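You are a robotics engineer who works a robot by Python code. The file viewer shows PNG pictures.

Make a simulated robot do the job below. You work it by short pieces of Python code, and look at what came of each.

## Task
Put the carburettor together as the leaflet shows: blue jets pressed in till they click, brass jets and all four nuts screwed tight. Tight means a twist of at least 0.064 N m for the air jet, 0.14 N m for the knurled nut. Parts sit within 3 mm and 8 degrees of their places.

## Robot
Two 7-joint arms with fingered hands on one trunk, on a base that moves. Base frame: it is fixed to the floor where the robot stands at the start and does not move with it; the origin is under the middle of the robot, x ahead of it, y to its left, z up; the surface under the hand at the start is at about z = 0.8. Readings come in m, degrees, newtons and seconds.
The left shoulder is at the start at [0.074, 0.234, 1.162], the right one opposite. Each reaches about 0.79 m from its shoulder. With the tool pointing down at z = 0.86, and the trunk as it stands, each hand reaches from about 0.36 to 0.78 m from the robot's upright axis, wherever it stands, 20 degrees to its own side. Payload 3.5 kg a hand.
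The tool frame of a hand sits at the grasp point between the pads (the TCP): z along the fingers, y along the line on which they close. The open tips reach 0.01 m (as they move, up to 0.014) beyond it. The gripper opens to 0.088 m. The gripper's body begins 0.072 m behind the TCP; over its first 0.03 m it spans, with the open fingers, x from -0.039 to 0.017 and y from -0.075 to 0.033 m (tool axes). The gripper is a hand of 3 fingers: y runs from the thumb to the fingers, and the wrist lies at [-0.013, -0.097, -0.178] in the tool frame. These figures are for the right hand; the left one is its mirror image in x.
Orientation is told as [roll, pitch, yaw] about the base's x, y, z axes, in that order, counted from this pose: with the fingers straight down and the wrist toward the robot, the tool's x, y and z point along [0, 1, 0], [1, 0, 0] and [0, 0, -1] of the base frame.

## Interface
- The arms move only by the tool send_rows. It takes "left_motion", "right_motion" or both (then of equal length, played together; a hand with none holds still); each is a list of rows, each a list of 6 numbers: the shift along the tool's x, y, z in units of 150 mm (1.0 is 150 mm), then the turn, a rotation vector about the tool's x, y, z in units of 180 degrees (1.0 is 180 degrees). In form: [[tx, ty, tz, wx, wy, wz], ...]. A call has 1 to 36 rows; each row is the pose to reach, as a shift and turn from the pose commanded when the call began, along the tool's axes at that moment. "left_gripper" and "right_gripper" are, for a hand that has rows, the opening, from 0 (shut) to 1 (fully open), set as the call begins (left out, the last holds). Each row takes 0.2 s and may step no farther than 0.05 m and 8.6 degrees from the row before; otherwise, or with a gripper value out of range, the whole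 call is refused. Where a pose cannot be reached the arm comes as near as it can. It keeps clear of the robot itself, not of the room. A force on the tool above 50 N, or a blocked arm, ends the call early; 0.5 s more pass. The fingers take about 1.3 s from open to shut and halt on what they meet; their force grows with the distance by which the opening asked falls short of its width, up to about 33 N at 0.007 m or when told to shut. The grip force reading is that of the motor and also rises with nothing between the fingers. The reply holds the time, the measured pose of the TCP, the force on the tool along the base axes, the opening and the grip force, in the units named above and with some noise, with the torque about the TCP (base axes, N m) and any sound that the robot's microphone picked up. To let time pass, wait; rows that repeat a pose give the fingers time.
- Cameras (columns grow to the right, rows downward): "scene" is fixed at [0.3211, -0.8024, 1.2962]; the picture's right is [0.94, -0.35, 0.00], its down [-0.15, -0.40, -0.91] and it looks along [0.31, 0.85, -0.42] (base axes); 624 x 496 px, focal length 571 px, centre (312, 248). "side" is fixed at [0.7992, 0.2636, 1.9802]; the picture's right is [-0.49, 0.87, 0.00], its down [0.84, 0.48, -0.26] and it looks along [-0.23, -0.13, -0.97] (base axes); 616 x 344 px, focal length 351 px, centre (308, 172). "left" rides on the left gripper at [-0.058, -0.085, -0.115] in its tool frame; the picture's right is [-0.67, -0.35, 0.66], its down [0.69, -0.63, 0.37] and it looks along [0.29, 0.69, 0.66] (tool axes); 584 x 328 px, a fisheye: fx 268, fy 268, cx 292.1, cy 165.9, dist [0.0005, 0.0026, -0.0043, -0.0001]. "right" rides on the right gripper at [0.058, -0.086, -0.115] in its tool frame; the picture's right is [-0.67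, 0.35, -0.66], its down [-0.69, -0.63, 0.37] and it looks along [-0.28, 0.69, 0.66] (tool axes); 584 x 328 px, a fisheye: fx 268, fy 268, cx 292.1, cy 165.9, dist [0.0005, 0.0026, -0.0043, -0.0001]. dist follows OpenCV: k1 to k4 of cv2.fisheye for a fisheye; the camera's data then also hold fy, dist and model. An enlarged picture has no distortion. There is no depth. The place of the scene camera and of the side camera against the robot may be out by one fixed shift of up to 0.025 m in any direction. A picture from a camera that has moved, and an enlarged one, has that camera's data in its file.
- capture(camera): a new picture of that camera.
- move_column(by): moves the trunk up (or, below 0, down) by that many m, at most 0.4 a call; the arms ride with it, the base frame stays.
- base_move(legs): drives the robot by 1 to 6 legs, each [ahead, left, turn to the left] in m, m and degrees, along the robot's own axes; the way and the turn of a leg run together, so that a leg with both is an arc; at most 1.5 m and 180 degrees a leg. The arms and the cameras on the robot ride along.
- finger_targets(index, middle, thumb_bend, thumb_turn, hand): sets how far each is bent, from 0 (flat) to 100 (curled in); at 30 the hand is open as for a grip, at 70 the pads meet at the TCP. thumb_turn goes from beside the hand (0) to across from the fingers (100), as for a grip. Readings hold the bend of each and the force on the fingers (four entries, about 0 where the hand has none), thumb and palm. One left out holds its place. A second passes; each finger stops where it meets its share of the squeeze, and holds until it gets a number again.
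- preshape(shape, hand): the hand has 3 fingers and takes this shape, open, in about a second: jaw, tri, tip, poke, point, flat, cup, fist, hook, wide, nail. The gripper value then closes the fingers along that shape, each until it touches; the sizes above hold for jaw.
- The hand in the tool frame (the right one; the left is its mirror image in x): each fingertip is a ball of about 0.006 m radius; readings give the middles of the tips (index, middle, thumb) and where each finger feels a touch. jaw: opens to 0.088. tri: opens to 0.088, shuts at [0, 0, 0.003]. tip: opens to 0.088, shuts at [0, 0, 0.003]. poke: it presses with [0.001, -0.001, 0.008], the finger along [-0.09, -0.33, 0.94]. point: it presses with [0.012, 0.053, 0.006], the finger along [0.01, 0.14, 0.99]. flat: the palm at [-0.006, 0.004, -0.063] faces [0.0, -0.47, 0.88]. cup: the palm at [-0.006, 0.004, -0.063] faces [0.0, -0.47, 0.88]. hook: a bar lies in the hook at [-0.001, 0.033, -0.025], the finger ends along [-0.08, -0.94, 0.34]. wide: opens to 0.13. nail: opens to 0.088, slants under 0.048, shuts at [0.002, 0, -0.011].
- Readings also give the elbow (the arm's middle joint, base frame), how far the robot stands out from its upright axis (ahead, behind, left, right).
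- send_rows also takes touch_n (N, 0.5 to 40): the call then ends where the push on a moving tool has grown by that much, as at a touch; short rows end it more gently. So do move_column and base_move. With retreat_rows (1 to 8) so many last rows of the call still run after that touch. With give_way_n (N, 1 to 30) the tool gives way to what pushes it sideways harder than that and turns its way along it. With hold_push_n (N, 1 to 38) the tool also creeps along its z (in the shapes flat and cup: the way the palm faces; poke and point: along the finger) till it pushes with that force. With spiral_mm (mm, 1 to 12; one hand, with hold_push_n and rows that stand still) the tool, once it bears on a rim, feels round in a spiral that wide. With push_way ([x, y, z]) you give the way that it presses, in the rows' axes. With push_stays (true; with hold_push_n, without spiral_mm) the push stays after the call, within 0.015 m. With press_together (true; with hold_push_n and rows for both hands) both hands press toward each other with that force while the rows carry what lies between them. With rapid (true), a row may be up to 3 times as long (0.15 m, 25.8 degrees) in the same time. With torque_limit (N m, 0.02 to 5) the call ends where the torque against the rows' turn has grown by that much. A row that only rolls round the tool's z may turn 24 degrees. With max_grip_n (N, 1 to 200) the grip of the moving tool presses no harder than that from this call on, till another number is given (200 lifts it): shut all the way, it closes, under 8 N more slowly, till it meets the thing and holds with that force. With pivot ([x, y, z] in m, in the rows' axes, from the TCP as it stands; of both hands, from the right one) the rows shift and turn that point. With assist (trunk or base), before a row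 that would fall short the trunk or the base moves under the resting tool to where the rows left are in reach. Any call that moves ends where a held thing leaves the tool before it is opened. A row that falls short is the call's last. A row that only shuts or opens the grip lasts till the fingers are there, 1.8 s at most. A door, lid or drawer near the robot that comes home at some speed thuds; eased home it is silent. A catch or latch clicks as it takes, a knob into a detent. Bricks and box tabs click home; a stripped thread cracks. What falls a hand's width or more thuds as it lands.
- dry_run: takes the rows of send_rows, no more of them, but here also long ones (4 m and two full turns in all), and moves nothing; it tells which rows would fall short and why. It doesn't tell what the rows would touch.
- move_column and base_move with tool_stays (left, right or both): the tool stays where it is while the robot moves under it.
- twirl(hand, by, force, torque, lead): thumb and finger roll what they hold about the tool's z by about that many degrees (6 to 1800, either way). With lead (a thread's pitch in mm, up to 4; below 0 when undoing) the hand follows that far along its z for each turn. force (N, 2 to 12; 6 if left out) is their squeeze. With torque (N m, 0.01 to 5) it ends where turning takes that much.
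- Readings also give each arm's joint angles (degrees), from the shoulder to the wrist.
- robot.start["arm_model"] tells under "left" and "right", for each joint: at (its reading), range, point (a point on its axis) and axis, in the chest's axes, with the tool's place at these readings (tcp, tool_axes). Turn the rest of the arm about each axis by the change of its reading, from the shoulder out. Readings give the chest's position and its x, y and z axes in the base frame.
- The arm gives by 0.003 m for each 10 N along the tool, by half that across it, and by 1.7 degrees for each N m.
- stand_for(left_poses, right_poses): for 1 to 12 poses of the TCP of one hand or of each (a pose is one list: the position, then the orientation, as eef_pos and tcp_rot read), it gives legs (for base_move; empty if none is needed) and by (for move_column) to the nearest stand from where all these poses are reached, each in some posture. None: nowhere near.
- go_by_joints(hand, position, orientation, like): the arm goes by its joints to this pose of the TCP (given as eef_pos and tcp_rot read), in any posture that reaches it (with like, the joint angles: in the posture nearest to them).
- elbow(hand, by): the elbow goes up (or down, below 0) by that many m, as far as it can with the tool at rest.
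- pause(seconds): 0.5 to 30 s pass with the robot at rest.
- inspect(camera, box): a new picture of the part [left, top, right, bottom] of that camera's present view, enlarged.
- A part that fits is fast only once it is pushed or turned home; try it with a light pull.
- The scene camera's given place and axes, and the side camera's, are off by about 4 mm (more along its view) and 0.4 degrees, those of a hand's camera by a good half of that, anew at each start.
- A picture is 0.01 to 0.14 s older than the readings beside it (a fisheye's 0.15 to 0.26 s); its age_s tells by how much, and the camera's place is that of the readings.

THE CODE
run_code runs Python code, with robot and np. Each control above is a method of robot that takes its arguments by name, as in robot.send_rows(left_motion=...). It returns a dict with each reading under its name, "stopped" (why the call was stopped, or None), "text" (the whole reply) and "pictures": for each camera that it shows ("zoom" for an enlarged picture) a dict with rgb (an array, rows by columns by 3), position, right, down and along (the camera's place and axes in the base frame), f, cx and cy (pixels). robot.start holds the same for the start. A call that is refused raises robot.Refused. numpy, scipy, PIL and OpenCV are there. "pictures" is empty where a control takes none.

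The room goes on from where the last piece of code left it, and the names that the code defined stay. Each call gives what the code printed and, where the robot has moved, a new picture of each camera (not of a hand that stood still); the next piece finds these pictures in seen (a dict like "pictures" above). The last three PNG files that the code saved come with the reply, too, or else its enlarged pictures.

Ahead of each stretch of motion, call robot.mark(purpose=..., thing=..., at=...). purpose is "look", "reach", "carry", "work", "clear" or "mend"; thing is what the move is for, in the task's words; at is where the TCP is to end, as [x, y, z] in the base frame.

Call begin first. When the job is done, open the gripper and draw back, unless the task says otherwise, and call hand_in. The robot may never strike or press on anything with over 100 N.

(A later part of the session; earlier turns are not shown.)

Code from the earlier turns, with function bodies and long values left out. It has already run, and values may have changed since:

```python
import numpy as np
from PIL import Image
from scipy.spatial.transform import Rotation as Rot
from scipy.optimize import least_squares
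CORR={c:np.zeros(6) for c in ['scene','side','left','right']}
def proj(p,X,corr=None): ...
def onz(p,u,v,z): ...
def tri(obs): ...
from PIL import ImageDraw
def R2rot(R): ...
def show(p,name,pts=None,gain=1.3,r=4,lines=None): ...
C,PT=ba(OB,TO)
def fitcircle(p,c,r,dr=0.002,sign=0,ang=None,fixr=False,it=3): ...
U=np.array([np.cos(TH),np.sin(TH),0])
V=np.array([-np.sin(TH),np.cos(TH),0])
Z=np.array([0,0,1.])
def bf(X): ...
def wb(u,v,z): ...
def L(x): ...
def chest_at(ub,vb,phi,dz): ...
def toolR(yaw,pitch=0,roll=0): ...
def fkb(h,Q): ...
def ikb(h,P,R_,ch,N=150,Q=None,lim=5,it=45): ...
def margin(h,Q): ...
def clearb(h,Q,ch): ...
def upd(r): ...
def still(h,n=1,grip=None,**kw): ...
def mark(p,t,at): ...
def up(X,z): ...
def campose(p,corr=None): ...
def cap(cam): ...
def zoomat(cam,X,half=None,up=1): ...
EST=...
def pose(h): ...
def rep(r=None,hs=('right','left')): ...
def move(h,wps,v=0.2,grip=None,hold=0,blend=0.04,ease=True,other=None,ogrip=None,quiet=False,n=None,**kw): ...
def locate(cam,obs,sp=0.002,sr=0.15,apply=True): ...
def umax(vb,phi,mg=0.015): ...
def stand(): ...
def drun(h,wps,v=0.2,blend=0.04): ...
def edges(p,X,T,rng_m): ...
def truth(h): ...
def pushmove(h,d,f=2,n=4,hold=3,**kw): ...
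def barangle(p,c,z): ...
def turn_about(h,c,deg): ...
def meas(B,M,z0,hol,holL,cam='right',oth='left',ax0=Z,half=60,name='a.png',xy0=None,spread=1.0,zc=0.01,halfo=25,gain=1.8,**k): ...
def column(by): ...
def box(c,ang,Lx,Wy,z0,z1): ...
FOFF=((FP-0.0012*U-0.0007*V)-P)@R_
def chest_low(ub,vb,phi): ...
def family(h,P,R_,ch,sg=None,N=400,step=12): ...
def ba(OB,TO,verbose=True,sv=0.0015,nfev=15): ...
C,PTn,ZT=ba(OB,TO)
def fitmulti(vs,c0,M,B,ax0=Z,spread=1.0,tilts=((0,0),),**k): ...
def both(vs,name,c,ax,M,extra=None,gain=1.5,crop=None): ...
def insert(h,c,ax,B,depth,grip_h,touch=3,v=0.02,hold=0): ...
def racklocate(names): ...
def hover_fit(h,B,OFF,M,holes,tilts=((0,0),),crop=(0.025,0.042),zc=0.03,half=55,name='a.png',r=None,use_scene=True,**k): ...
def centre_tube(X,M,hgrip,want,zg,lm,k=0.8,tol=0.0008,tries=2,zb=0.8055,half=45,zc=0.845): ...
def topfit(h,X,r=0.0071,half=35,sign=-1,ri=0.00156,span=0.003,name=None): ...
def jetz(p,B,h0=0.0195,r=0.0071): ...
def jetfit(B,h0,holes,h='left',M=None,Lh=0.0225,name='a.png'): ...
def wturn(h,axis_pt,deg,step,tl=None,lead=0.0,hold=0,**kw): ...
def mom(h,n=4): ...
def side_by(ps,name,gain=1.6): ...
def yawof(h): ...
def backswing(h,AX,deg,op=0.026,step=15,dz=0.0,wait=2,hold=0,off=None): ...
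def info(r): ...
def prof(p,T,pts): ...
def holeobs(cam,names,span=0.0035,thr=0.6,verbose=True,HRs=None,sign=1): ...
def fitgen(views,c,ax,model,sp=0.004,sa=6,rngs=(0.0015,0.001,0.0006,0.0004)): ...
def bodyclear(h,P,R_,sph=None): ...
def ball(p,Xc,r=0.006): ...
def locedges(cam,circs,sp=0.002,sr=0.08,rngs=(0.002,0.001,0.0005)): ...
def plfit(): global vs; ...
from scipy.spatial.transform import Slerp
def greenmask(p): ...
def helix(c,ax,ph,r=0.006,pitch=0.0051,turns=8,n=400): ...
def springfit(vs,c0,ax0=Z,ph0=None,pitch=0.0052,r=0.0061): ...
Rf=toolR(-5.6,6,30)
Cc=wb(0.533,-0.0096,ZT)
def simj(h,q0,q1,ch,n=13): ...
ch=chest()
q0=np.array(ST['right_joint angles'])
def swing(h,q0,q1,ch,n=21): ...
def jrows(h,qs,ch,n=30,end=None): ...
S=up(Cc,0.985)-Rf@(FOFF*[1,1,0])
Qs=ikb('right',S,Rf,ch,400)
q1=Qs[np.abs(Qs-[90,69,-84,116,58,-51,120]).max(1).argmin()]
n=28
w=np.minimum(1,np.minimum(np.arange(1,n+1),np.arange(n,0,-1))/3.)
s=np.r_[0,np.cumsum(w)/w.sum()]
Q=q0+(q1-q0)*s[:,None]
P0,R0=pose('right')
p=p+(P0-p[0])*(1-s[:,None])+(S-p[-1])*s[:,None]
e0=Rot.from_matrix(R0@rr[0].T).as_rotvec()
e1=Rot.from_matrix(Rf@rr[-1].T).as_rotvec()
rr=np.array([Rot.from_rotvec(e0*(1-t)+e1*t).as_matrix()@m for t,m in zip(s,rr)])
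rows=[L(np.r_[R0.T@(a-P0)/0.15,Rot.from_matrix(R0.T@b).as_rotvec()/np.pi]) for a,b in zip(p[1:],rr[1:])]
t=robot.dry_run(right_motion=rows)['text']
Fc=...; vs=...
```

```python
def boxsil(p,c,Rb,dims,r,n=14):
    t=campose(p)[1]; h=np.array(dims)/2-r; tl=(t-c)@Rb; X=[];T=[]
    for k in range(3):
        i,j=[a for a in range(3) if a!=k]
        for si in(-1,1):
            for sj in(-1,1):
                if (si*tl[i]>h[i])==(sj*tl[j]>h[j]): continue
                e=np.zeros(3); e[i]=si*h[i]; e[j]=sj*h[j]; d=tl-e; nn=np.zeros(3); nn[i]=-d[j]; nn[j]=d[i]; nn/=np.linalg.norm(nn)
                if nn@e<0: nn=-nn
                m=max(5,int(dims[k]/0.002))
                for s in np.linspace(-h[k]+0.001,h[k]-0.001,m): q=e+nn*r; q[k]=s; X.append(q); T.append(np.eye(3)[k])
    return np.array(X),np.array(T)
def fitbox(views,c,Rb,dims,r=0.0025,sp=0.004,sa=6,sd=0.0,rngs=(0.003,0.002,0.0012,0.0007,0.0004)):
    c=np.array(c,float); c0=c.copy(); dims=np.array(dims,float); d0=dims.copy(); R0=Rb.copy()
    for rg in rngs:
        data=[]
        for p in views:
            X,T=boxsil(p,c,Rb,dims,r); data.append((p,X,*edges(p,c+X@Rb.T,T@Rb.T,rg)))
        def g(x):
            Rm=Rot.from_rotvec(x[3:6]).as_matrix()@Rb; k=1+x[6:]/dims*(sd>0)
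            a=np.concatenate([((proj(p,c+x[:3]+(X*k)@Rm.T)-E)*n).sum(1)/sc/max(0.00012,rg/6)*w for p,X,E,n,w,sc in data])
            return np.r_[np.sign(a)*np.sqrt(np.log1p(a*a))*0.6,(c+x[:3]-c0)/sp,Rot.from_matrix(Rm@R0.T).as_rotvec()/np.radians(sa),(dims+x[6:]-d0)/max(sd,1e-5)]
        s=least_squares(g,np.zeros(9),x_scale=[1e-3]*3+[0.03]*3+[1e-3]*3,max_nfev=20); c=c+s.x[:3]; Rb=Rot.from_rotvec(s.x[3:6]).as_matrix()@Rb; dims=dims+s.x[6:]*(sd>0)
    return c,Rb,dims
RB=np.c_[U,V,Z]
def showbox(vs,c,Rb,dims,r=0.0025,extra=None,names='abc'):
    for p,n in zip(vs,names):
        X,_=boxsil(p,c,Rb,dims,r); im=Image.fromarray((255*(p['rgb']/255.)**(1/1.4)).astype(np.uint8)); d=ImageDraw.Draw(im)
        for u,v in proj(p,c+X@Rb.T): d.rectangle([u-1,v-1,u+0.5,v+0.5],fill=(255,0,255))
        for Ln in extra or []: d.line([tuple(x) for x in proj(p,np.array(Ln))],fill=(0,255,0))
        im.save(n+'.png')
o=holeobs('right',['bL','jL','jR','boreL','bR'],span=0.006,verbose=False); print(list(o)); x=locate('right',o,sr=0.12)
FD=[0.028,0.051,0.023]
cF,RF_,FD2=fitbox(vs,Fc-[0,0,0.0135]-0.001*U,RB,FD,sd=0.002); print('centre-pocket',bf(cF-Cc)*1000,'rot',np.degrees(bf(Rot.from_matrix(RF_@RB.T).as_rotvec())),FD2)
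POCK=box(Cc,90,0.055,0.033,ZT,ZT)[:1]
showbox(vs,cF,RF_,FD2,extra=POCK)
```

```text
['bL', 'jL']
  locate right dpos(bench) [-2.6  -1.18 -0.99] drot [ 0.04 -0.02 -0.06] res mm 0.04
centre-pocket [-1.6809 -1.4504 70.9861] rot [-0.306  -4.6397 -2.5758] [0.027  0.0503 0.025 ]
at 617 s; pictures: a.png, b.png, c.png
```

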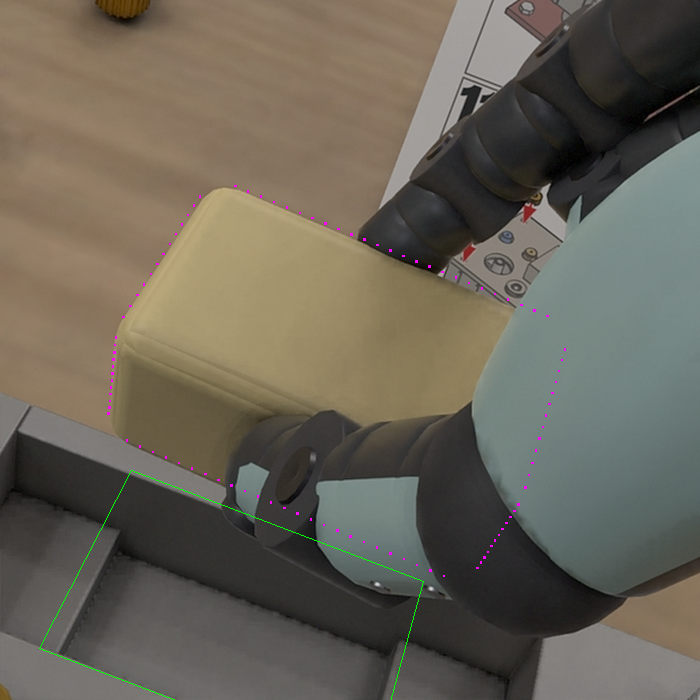

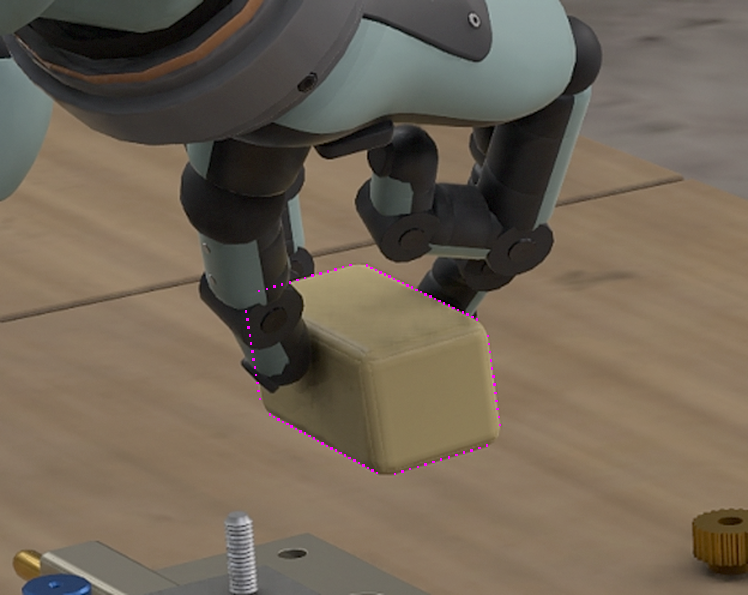

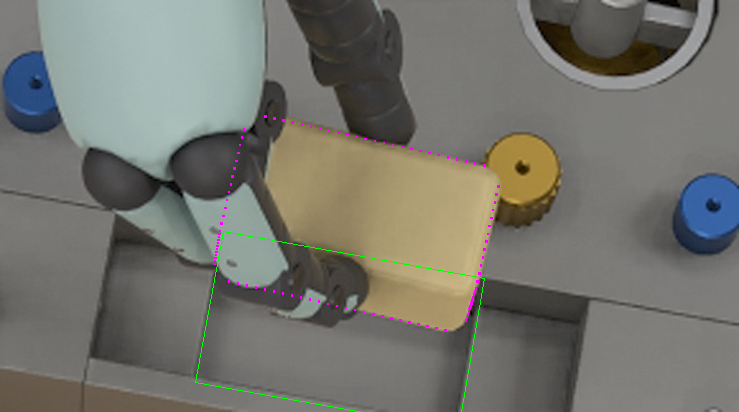

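```python
FD=FD2.copy(); P=truth('right'); R_=pose('right')[1]; EST['right']=(P,R_)
Fo=(cF-P)@R_; FRr=R_.T@RF_
Ra=RB@FRr.T; tgt=up(Cc,ZT+0.0125+0.004); Pa=tgt-Ra@Fo
print(bodyclear('right',Pa-[0,0,0.016],Ra))
r=move('right',[(up(Pa,Pa[2]+0.02),Ra,0.01),(Pa,Ra)],v=0.07,hold=2)
def floatfit():
    global vs
    o=holeobs('right',['bL','jL','jR','boreL','bR'],span=0.005,verbose=False); print(list(o))
    if len(o): locate('right',o,sr=0.12)
    R_=pose('right')[1]; c0=truth('right')+R_@Fo
    vs=[zoomat('right',c0,half=70,up=1.2),zoomat('scene',c0,half=36,up=1.2),zoomat('side',c0,half=24,up=1.2)]
    cF,RF_,_=fitbox(vs,c0,R_@FRr,FD,sa=4,rngs=(0.002,0.0012,0.0007,0.0004)); print('centre-pocket',bf(cF-Cc)*1000,'rot',np.degrees(bf(Rot.from_matrix(RF_@RB.T).as_rotvec())))
    showbox(vs,cF,RF_,FD,extra=POCK); return cF,RF_
cF,RF_=floatfit()
```

```text
[ 11.  -2.  25.  10.  39.  32.  39.  54.  75. 104.  99.]
  > right_mean force: [-0.39, 0.0, -0.39]
  > right_touch: [[-0.0004, 0.0128, 0.0041], -, [0.0001, -0.0155, 0.0029]]
  > stops so far: 1
R t=620.4 est [ 0.5337 -0.0118  0.9282] rd-est [ 2.4 -0.3  2.1] [ 0.  -0.3 -0. ] F [0.3, -0.3, 0.2] M [0.01, -0.03, 0.0] open 0.0198 gf 7.0 ff [6.5, 0.0, 0.1, 0.0, 6.5, 0.0] q [  97   66 -103  111   49  -36  125] elz 1.21
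['bL', 'jL', 'jR']
  locate right dpos(bench) [ 1.75 -0.68  1.24] drot [ 0.    0.02 -0.  ] res mm 0.06
centre-pocket [ 2.1095 -1.1055 17.4823] rot [-0.5338 -0.2974 -0.2034]
at 622 s; pictures: scene, right, side, a.png, b.png, c.png
```

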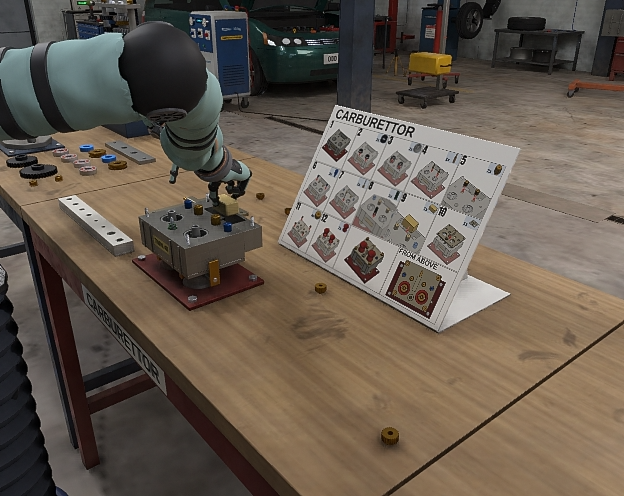

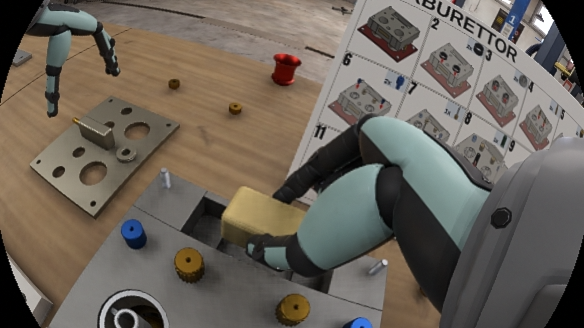

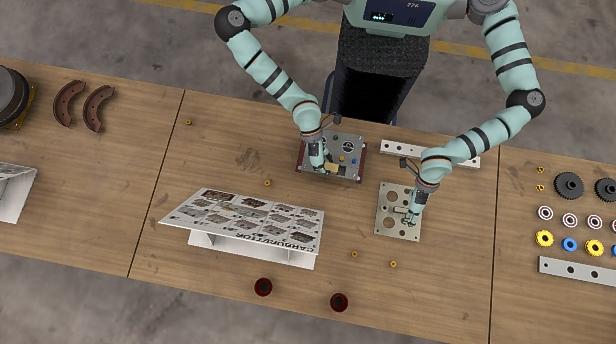

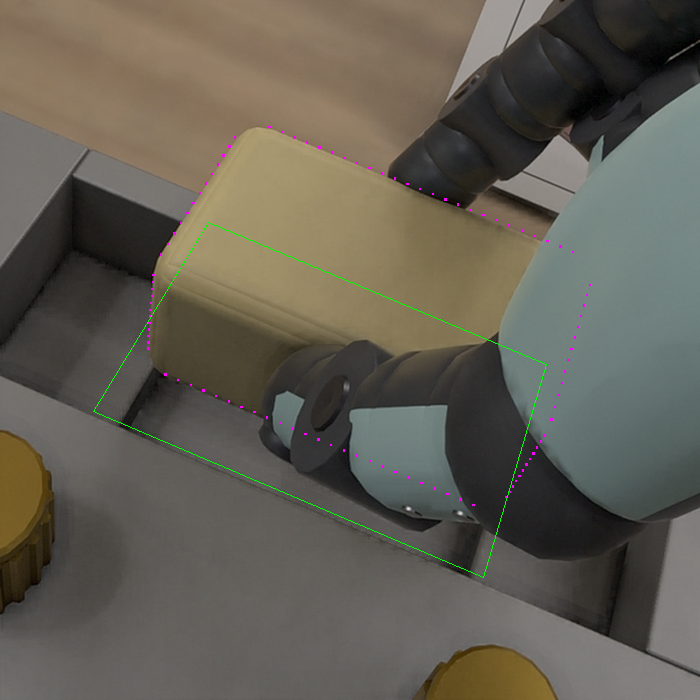

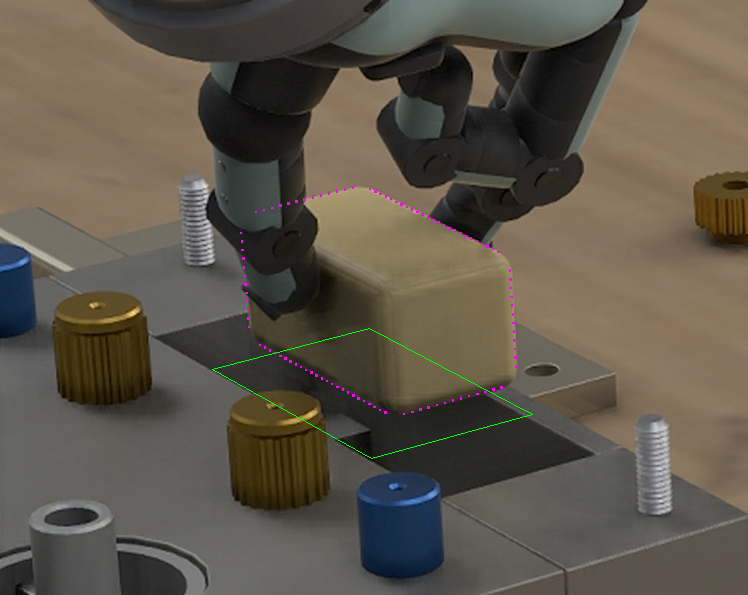

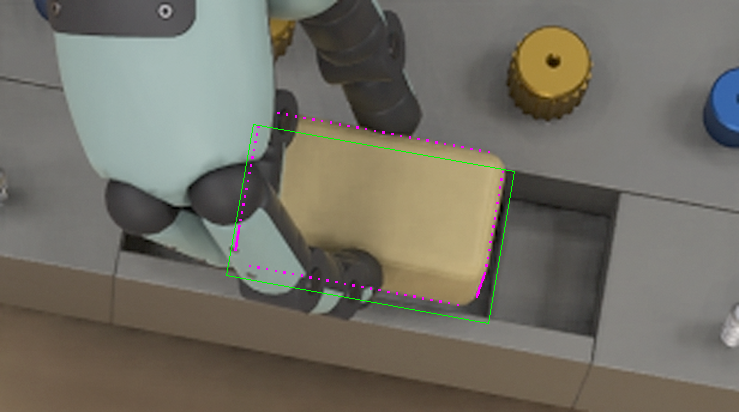

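```python
P=truth('right'); R_=pose('right')[1]; EST['right']=(P,R_); d=(Cc-cF)*[0.8,0.8,0]
r=move('right',[(P+d+[0,0,-0.003],R_,0.001),(P+d+[0,0,-0.0175],R_)],v=0.02,touch_n=2,hold=2); info(r)
cF,RF_=floatfit()
```

```text
> right_mean force: [0.06, 0.2, 0.0]
  > right_touch: [[0.0003, 0.0128, 0.003], -, [-0.0013, -0.0151, 0.0026]]
  > stops so far: 1
R t=625.8 est [ 0.5338 -0.0116  0.912 ] rd-est [-0.6 -0.1  0.3] [ 0.  -0.3 -0. ] F [0.7, -1.0, 0.9] M [-0.02, -0.02, -0.01] open 0.0203 gf 7.3 ff [7.0, 0.0, 0.0, 0.1, 7.0, 0.1] q [  94   65 -102  111   45  -37  127] elz 1.19
{'stopped': None, 'time': 625.8}
['bL', 'jL']
  locate right dpos(bench) [-0.42 -0.07 -0.12] drot [-0.01  0.01  0.01] res mm 0.01
centre-pocket [-0.6753 -0.3365  0.4923] rot [-0.0385  1.0902 -1.4478]
at 627 s; pictures: scene, right, side, a.png, b.png, c.png
```

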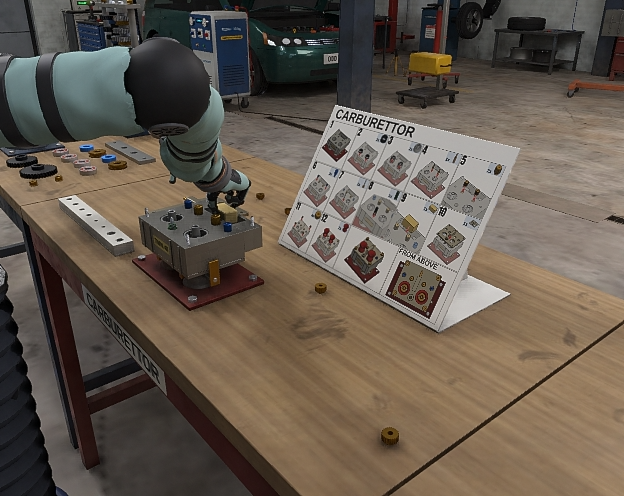

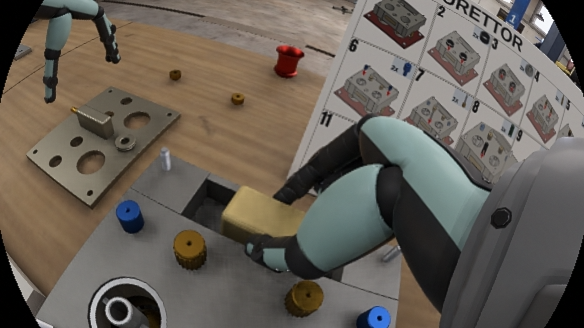

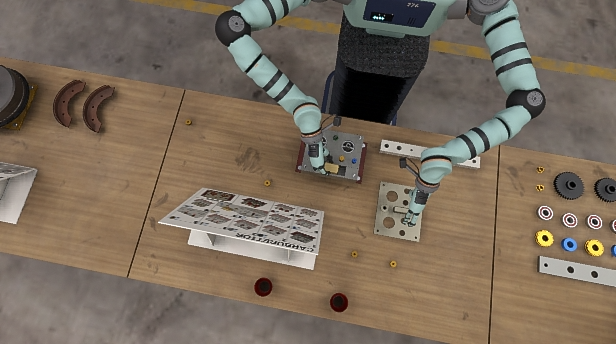

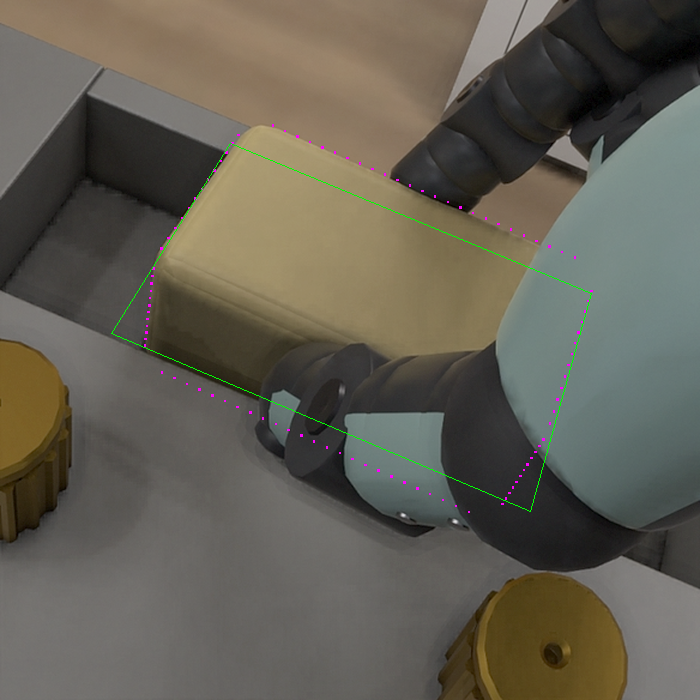

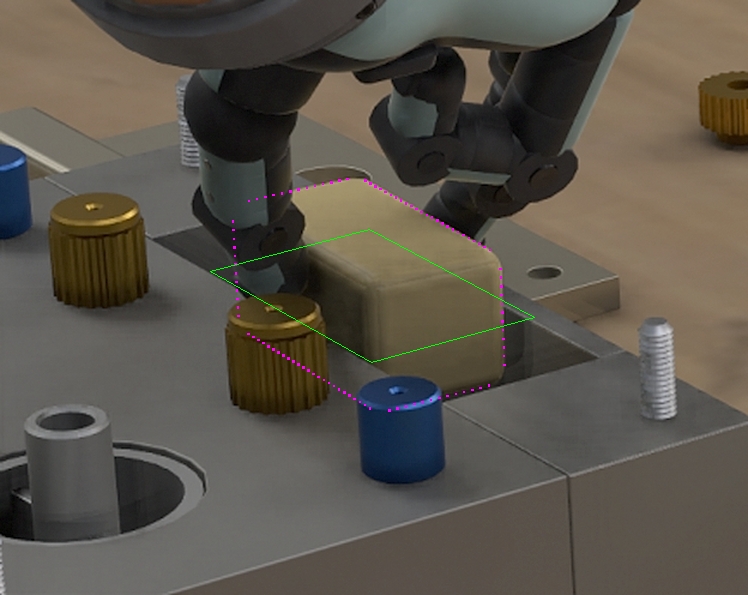

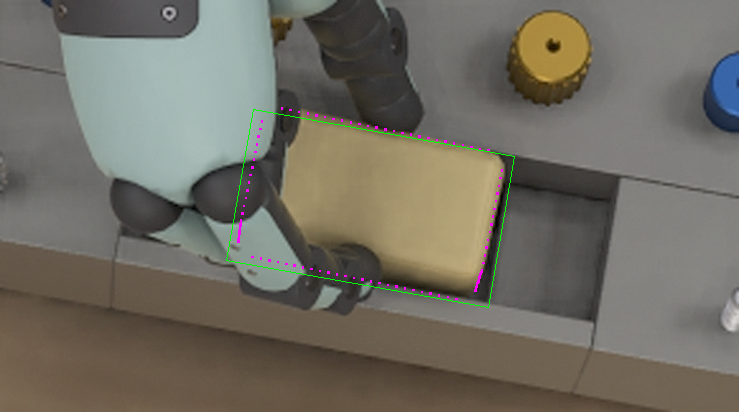

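```python
mark('clear','float',pose('right')[0])
r=still('right',2,grip=0.036); info(r)
vs=[zoomat('right',Cc,half=70,up=1.2),zoomat('scene',Cc,half=36,up=1.2),zoomat('side',Cc,half=24,up=1.2)]
for p_,n_ in zip(vs,'abc'): show(p_,n_+'.png',gain=1.5)
```

```text
> right_mean force: [-0.06, 0.05, -0.02]
  > stops so far: 1
R t=628.6 est [ 0.5338 -0.0116  0.912 ] rd-est [-0.6 -0.1  0.3] [ 0.  -0.3 -0. ] F [0.6, -0.3, 0.0] M [-0.02, 0.02, -0.01] open 0.0357 gf 0.0 ff [0.1, 0.1, 0.0, 0.0, 0.1, 0.1] q [  94   65 -102  111   45  -37  127] elz 1.19
{'stopped': None, 'time': 628.6}
at 629 s; pictures: scene, right, side, a.png, b.png, c.png
```

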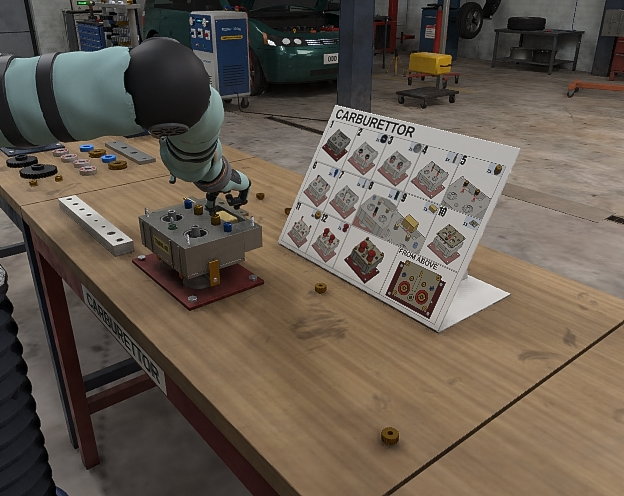

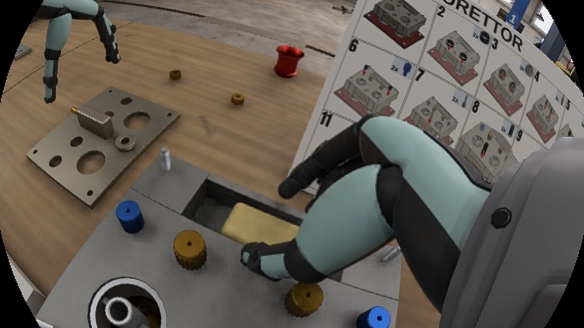

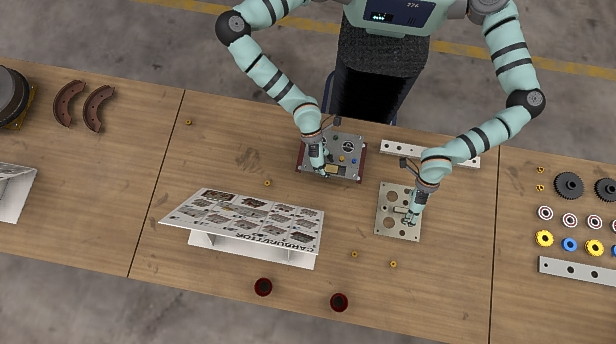

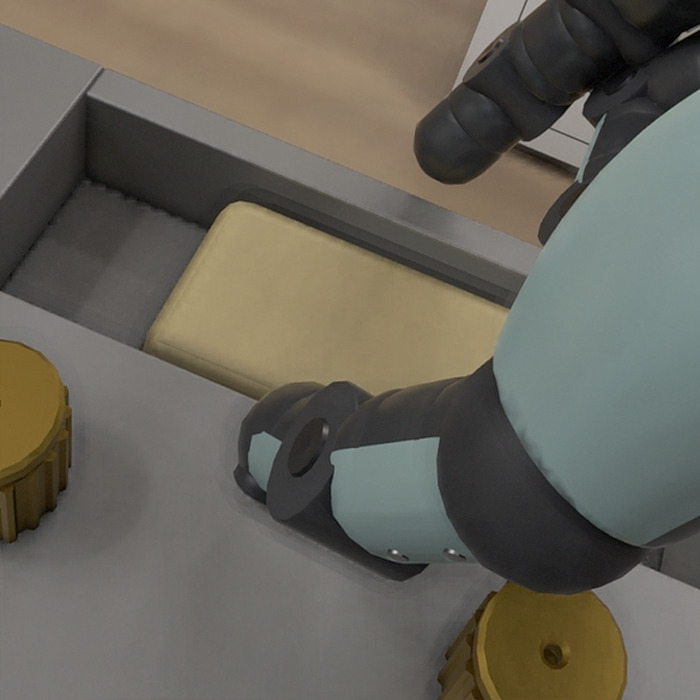

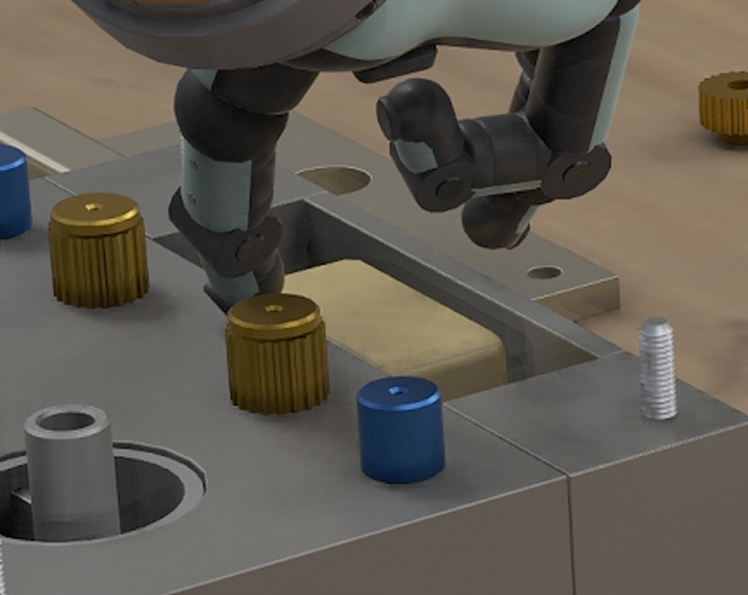

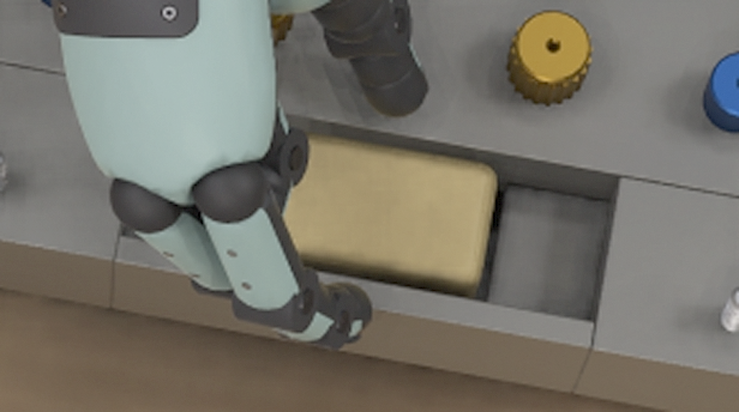

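```python
def fitrect(vs,c,dims,r=0.0025):
    return fitbox(vs,c,RB,dims,r,sa=1.0,rngs=(0.0015,0.001,0.0006))
ps=vs[2]
for z in (ZT-0.003,):
    pts=[(497,172),(476,293),(318,138)]
    for u_,v_ in pts: print(bf(onz(ps,u_,v_,ZT-0.005)-Cc)*1000)
print('umax',[ (vb,round(umax(vb,0),3)) for vb in (0.1,0.05,0.0,-0.05)], stand())
def yawrange(h,Pq,ch,ys,pitch=0,roll=0):
    out=[]
    for yw in ys:
        Q=ikb(h,Pq,toolR(yw,pitch,roll),ch,80); Q=Q[Q[:,5]<0] if len(Q) else Q
        if len(Q):
            dl,dt,el=clearb(h,Q,ch); ok=(el[:,2]>1.0)&(dt>0.01)&(dl>0.01)
            if ok.any(): Qo=Q[ok]; i=margin(h,Qo).argmax(); out.append(f'{yw}:mg{margin(h,Qo)[i]:.0f}/j7={Qo[i,6]:.0f}/j4={Qo[i,3]:.0f}'); continue
        out.append(f'{yw}:-')
    return ' '.join(out)
for ub,vb in ((-0.024,0.101),(0.07,0.06)):
    chh=chest_at(ub,vb,1.2,0); print('stand',ub,vb)
    for n in ('nut1','nut2'): print(' R',n,yawrange('right',up(PT[n],0.8135),chh,(-30,0,30,60,90)))
    for n in ('sNR','sFR','sNL','sFL'): print(' R',n,yawrange('right',up(PT[n],0.918),chh,(-30,0,30,60,90,120)))
    for n in ('nut3','nut4'): print(' L',n,yawrange('left',up(PT[n],0.8135),chh,(-60,-30,0,30)))
    for n in ('sNL','sFL'): print(' L',n,yawrange('left',up(PT[n],0.918),chh,(-120,-90,-60,-30,0,30)))
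```

```text
[-13.9944  24.5985  -5.    ]
[12.5153 24.5531 -5.    ]
[-14.402  -13.3369  -5.    ]
umax [(0.1, np.float64(0.105)), (0.05, np.float64(0.105)), (0.0, np.float64(0.105)), (-0.05, np.float64(0.105))] [-0.0244  0.1009  1.2731]
stand -0.024 0.101
 R nut1 -30:mg62/j7=94/j4=82 0:- 30:mg69/j7=1/j4=71 60:mg49/j7=-40/j4=51 90:-
 R nut2 -30:mg66/j7=45/j4=78 0:mg50/j7=-17/j4=66 30:mg40/j7=-57/j4=42 60:- 90:-
 R sNR -30:mg11/j7=161/j4=133 0:mg9/j7=105/j4=135 30:mg13/j7=59/j4=131 60:mg23/j7=16/j4=121 90:mg34/j7=-14/j4=110 120:mg21/j7=-36/j4=98
 R sFR -30:mg40/j7=130/j4=104 0:mg37/j7=91/j4=107 30:mg42/j7=42/j4=102 60:mg54/j7=1/j4=90 90:mg42/j7=-19/j4=73 120:mg25/j7=-39/j4=54
 R sNL -30:- 0:mg21/j7=133/j4=123 30:mg19/j7=84/j4=125 60:mg25/j7=42/j4=119 90:mg36/j7=2/j4=108 120:mg36/j7=-19/j4=94
 R sFL -30:mg28/j7=144/j4=87 0:mg48/j7=101/j4=96 30:mg48/j7=57/j4=96 60:mg57/j7=16/j4=87 90:mg49/j7=-20/j4=71 120:mg38/j7=-39/j4=47
 L nut3 -60:- -30:- 0:- 30:-
 L nut4 -60:- -30:- 0:- 30:-
 L sNL -120:mg41/j7=-19/j4=84 -90:mg45/j7=3/j4=99 -60:mg34/j7=44/j4=110 -30:mg29/j7=90/j4=115 0:mg33/j7=139/j4=111 30:mg17/j7=155/j4=100
 L sFL -120:mg18/j7=-54/j4=20 -90:mg44/j7=-22/j4=59 -60:mg57/j7=14/j4=78 -30:mg55/j7=72/j4=86 0:mg48/j7=110/j4=84 30:mg32/j7=140/j4=72
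stand 0.07 0.06
 R nut1 -30:mg36/j7=129/j4=108 0:- 30:mg43/j7=23/j4=101 60:mg55/j7=-22/j4=89 90:mg41/j7=-46/j4=73
 R nut2 -30:mg39/j7=107/j4=102 0:mg38/j7=-6/j4=92 30:mg43/j7=-40/j4=77 60:mg21/j7=-66/j4=60 90:mg24/j7=-70/j4=44
 R sNR -30:- 0:- 30:- 60:mg7/j7=48/j4=137 90:mg12/j7=-3/j4=132 120:mg22/j7=-23/j4=122
 R sFR -30:mg12/j7=160/j4=123 0:mg17/j7=106/j4=127 30:mg20/j7=61/j4=124 60:mg29/j7=19/j4=115 90:mg41/j7=-20/j4=103 120:mg24/j7=-31/j4=90
 R sNL -30:mg5/j7=165/j4=121 0:- 30:mg8/j7=155/j4=136 60:mg10/j7=127/j4=134 90:mg19/j7=73/j4=125 120:mg31/j7=-11/j4=113
 R sFL -30:mg8/j7=164/j4=102 0:mg33/j7=127/j4=111 30:mg30/j7=81/j4=114 60:mg36/j7=38/j4=108 90:mg48/j7=0/j4=96 120:mg37/j7=-27/j4=81
 L nut3 -60:- -30:- 0:mg24/j7=60/j4=26 30:-
 L nut4 -60:- -30:mg22/j7=-17/j4=24 0:mg40/j7=54/j4=42 30:mg29/j7=92/j4=31
 L sNL -120:mg31/j7=-16/j4=113 -90:mg20/j7=19/j4=124 -60:mg10/j7=61/j4=134 -30:mg7/j7=110/j4=137 0:mg7/j7=165/j4=133 30:mg10/j7=-162/j4=124
 L sFL -120:mg39/j7=-20/j4=79 -90:mg49/j7=-3/j4=95 -60:mg37/j7=36/j4=107 -30:mg30/j7=82/j4=114 0:mg33/j7=124/j4=111 30:mg8/j7=164/j4=103
at 629 s; pictures: none, as the robot has not moved
```

```python
P,R_=pose('right'); RN=toolR(15); X=PT['nut1']
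sl=Slerp([0,1],Rot.from_matrix([R_,RN]))
wps=[(up(P,0.96),R_,0.025),(wb(0.575,-0.17,0.955),sl(0.8).as_matrix(),0.04),(up(X,0.85),RN)]
drun('right',wps)
mark('reach','knurled nut',up(X,0.8135))
r=move('right',wps,v=0.2,hold=2)
pl=cap('left'); Lc=wb(0.6084,0.243,0.8095)
vs=[zoomat('left',wb(0.6084,0.215,0.82),half=80,up=1.6),zoomat('scene',wb(0.6084,0.27,0.83),half=30,up=1.3),zoomat('side',Lc,half=42,up=1.5)]
for p_,n_ in zip(vs,'abc'): show(p_,n_+'.png',pts=[PT['lidH%d'%i] for i in (1,2,3,4)],gain=1.4)
```

```text
11 rows: every row is in reach
leaflet clearance 0.025 at [ 0.597 -0.209  0.85 ] part 0 wrist-shoulder 0.379 0.483
  > right_mean force: [-0.04, 0.03, 0.06]
  > stops so far: 1
R t=633.8 est [ 0.5975 -0.2089  0.85  ] rd-est [ 2.8  2.1 -1. ] [-0.1  0.  -0. ] F [-0.5, -0.1, 0.7] M [-0.02, 0.01, -0.02] open 0.0359 gf 0.0 ff [0.0, 0.0, 0.0, 0.0, 0.0, 0.0] q [  98   65 -121   82   92  -18   38] elz 1.2
at 634 s; pictures: scene, right, side, a.png, b.png, c.png
```

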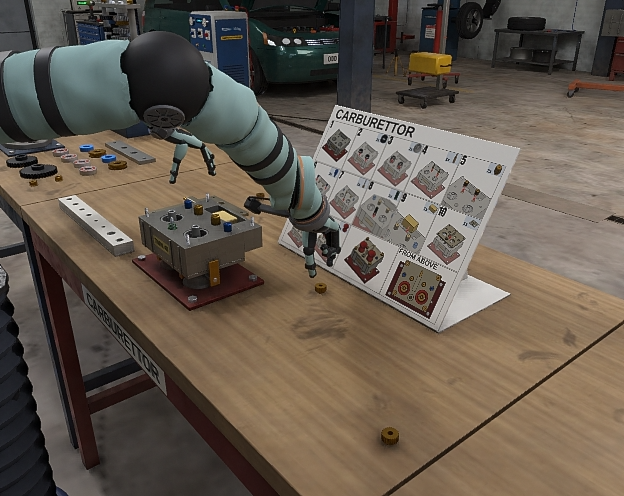

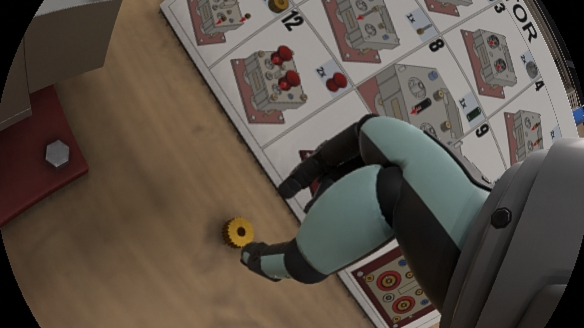

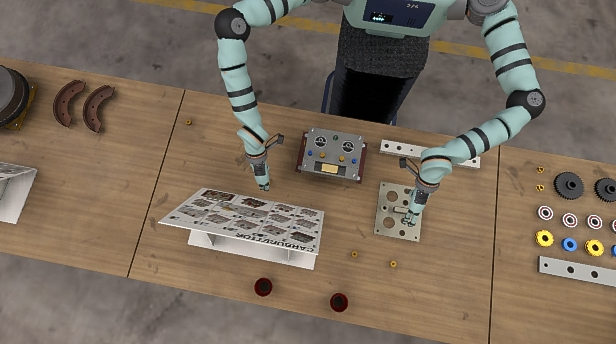

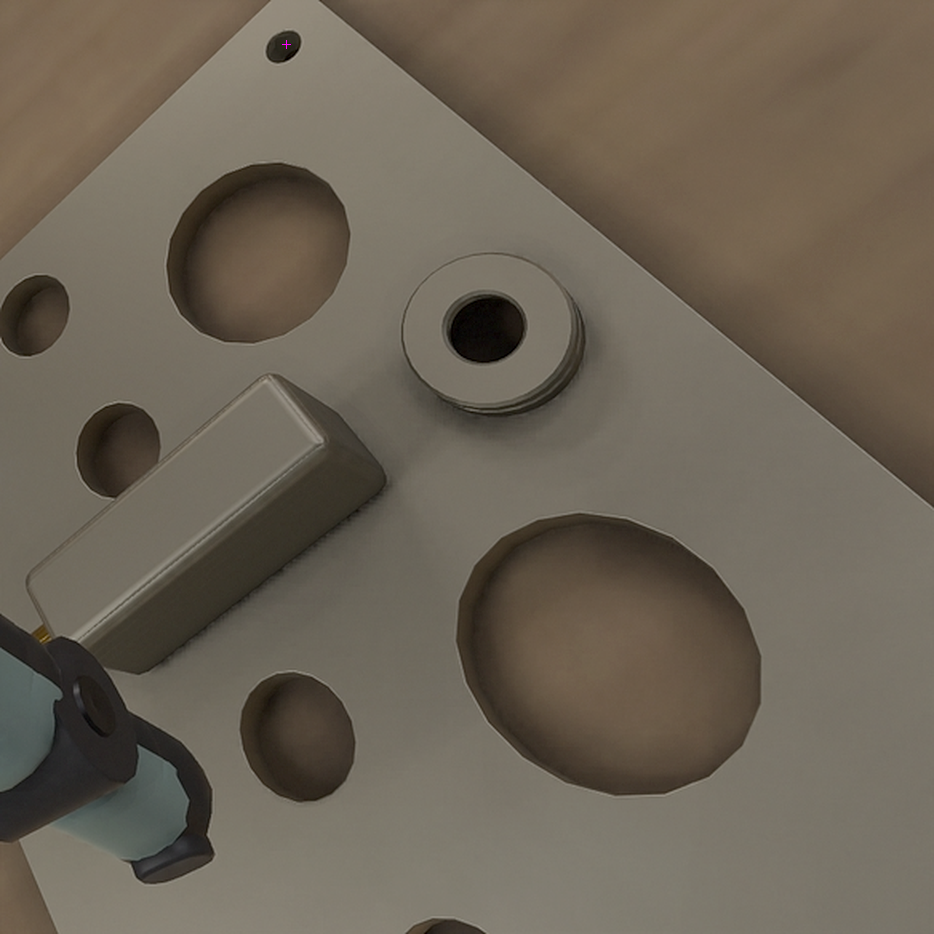

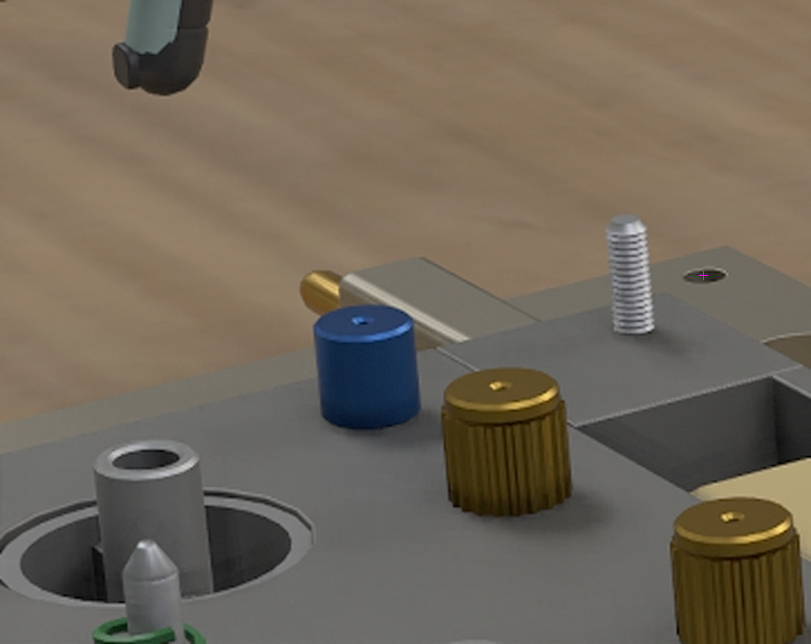

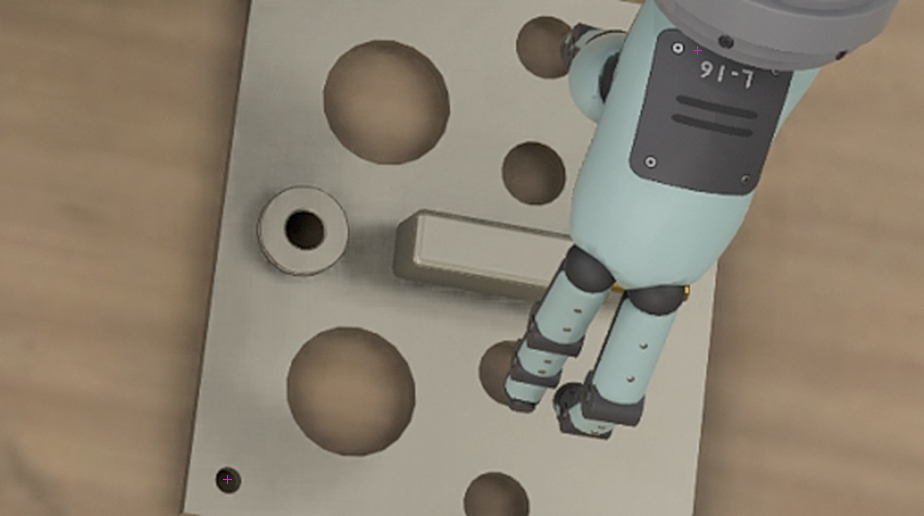

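```python
SC=up(sum(PT[n] for n in('sNL','sNR','sFR','sFL'))/4,ZT); print(bf(SC))
LP={n:(up(PT[n],ZT)-SC)@RB for n in('sNL','sNR','sFR','sFL','boreR','boreL','airR','airL','blueR','blueL','pump')}
for n in LP: print(n,(LP[n]*1000).round(1),end='; ')
Lo=up(sum(PT['lidH%d'%i] for i in(1,2,3,4))/4,0.8095); LR=Rot.from_rotvec(Z*np.radians(90.2)).as_matrix()@RB
print()
pd=vs[2]; pl=vs[0]
for n,r0 in (('boreR',0.019),('boreL',0.019),('airL',0.0097),('blueL',0.0097),('sNR',0.0038)):
    c_,r_,e=fitcircle(pd,Lo+LR@LP[n],r0,dr=0.002,sign=1); print(n,((c_-Lo)@LR-LP[n])*1000,round(r_*1000,2),e)
for n,r0 in (('boreR',0.019),('boreL',0.019),('airL',0.0097),('blueR',0.0097),('sNR',0.0038)):
    c_,r_,e=fitcircle(pl,Lo+LR@LP[n],r0,dr=0.003,sign=1); print('left',n,((c_-Lo)@LR-LP[n])*1000,round(r_*1000,2),e)
```

```text
[ 0.4794 -0.0097  0.9015]
sNL [-62.6  77.8   0. ]; sNR [-62.8 -77.8   0. ]; sFR [ 62.8 -77.6   0. ]; sFL [62.6 77.6  0. ]; boreR [-30.4 -44.7   0. ]; boreL [-30.2  44.8   0. ]; airR [ 16.8 -31.    0. ]; airL [16.9 30.8  0. ]; blueR [ 16.7 -70.9   0. ]; blueL [17.  70.7  0. ]; pump [-51.1   0.1   0. ]; 
boreR [ 0.7942 -0.4372  0.    ] 19.43 6.319455190173344e-05
boreL [ 0.4445 -0.1498  0.    ] 19.45 6.818173597384312e-05
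airL [ 0.247  -0.0445  0.    ] 9.84 5.027976186210495e-05
blueL [ 0.086  -0.0269  0.    ] 9.85 5.191467747491917e-05
sNR [ 0.424  -0.3221  0.    ] 3.87 3.951594568033347e-05
left boreR [ 1.4366 -0.6016  0.    ] 19.46 6.763270841379093e-05
left boreL [ 1.1528 -0.2245  0.    ] 19.49 5.6826470562543197e-05
left airL [ 1.1799 -0.2523  0.    ] 9.91 5.3520941420236515e-05
left blueR [ 1.4588 -0.6712  0.    ] 9.84 3.490992703472813e-05
left sNR [ 0.9654 -0.3319  0.    ] 3.91 2.8614994676519692e-05
at 634 s; pictures: none, as the robot has not moved
```

```python
LID={'sNL':(-62.7,77.7,3.88),'sNR':(-62.7,-77.7,3.88),'sFR':(62.7,-77.7,3.88),'sFL':(62.7,77.7,3.88),'boreR':(-30.3,-44.75,19.45),'boreL':(-30.3,44.75,19.45),'airR':(16.85,-30.9,9.85),'airL':(16.85,30.9,9.85),'blueR':(16.85,-70.8,9.85),'blueL':(16.85,70.8,9.85)}
def lidpts(names):
    X=[];T=[]
    for n in names:
        a,b,r=np.array(LID[n])/1000; A=np.radians(np.arange(0,360,12 if r<0.012 else 8)); X.append(np.c_[a+r*np.cos(A),b+r*np.sin(A),0*A]); T.append(np.c_[-np.sin(A),np.cos(A),0*A])
    return np.concatenate(X),np.concatenate(T)
def inimg(p,X,m=6):
    uv=proj(p,X); H,W=p['rgb'].shape[:2]; fr=((X-campose(p)[1])@campose(p)[0][:,2])>0
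    return fr&(uv[:,0]>m)&(uv[:,0]<W-m)&(uv[:,1]>m)&(uv[:,1]<H-m)
def lidfit(views,o,Rl,sp=0.004,sa=3,st=None,sz=None,free=None,rngs=(0.002,0.0012,0.0007,0.0004),names=None,extra=None):
    """rigid fit of the lid; free: a hand view whose place is fitted too"""
    o0=o.copy(); R0=Rl.copy(); Xl,Tl=lidpts(names or LID)
    if extra is not None: Xl=np.r_[Xl,extra[0]]; Tl=np.r_[Tl,extra[1]]
    xv=np.array(CORR.get(free,np.zeros(6))) if free else np.zeros(6)
    for rg in rngs:
        data=[]
        for p in views:
            k=inimg(p,o+Xl@Rl.T)
            if k.sum()>5: data.append((p,Xl[k],*edges(p,o+Xl[k]@Rl.T,Tl[k]@Rl.T,rg)))
        C=dict(CORR)
        def g(x):
            Rm=Rot.from_rotvec(x[3:6]).as_matrix()@Rl
            if free: C[free]=x[6:]
            a=np.concatenate([((proj(p,o+x[:3]+X@Rm.T,C)-E)*n).sum(1)/sc/max(0.00012,rg/6)*w for p,X,E,n,w,sc in data])
            return np.r_[np.sign(a)*np.sqrt(np.log1p(a*a))*0.6,(o+x[:3]-o0)/[sp,sp,sz or sp],Rot.from_matrix(Rm@R0.T).as_rotvec()/np.radians([st or sa,st or sa,sa]),x[6:9]/np.radians(0.1),x[9:]/0.002]
        s=least_squares(g,np.r_[np.zeros(6),xv],x_scale=[1e-3]*3+[0.01]*3+[0.002]*3+[1e-3]*3,max_nfev=20); o=o+s.x[:3]; Rl=Rot.from_rotvec(s.x[3:6]).as_matrix()@Rl
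        if free: xv=s.x[6:]; CORR[free]=xv
    a=s.fun[:-12]; print('  lid fit inliers',int(((np.abs(a)<0.45)&(a!=0)).sum()),'/',len(a),('view dpos',(bf(xv[3:])*1000).round(2),np.degrees(xv[:3]).round(2)) if free else '')
    return o,Rl
def showlid(p,name,o,Rl,extra=None,gain=1.4):
    Xl,_=lidpts(LID); im=Image.fromarray((255*(p['rgb']/255.)**(1/gain)).astype(np.uint8)); d=ImageDraw.Draw(im); X=o+Xl@Rl.T
    for u,v in proj(p,X[inimg(p,X)]): d.rectangle([u-1,v-1,u+0.5,v+0.5],fill=(255,0,255))
    for Ln in extra or []: d.line([tuple(x) for x in proj(p,np.array(Ln))],fill=(0,255,0))
    im.save(name)
pl2=zoomat('left',wb(0.545,0.215,0.81),half=70,up=1.4)
Lo,LR=lidfit([pd,pl,pl2,vs[1]],Lo,LR,st=0.02,sz=0.0002,free=pl['view']); print(bf(Lo),np.degrees(bf(Rot.from_matrix(LR@RB.T).as_rotvec())))
def loc(X): return ((X-Lo)@LR*1000).round(1)
for nm,obs in dict(hNearA=[(pl,268,375),(pd,414,259)],hNearB=[(pl,326,443),(pd,423,212)],hFarA=[(pl,26,578),(vs[1],421,258)],boss=[(pl,485,327),(pd,304,230)]).items():
    X,e=tri(obs); print(nm,loc(X),e)
for nm,(u_,v_) in dict(baseB=(387,481),baseFar=(141,674)).items(): print(nm,loc(onz(pl,u_,v_,0.8095)))
print('corner',loc(onz(pd,184,512,0.8095)), 'edge',loc(onz(pl,700,310,0.8095)), loc(onz(pl,150,113,0.8095)), loc(onz(pd,705,400,0.8095)))
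print('nipple',loc(onz(vs[1],302,287,0.836)))
showlid(pl,'a.png',Lo,LR)
```

```text
lid fit inliers 537 / 797 ('view dpos', array([ 0.06, -0.52, -0.79]), array([-0.01, -0.06, -0.08]))
[0.6086 0.2435 0.8094] [ 0.0046  0.0112 90.2859]
hNearA [-22.1  -7.   28. ] [np.float64(0.14), np.float64(0.14)]
hNearB [-21.7   7.6  27.4] [np.float64(0.62), np.float64(0.62)]
hFarA [35.  -7.5 27.3] [np.float64(0.2), np.float64(0.2)]
boss [-51.3  -0.1   6.5] [np.float64(0.01), np.float64(0.01)]
baseB [-21.8   7.3   0.1]
baseFar [36.1  7.3  0.1]
corner [-74.8 -89.5   0.1] edge [-75.3  16.    0.1] [-32.8 -90.1   0.1] [ 74.9 -28.4   0.1]
nipple [36.6 14.8 26.6]
at 636 s; pictures: a.png
```

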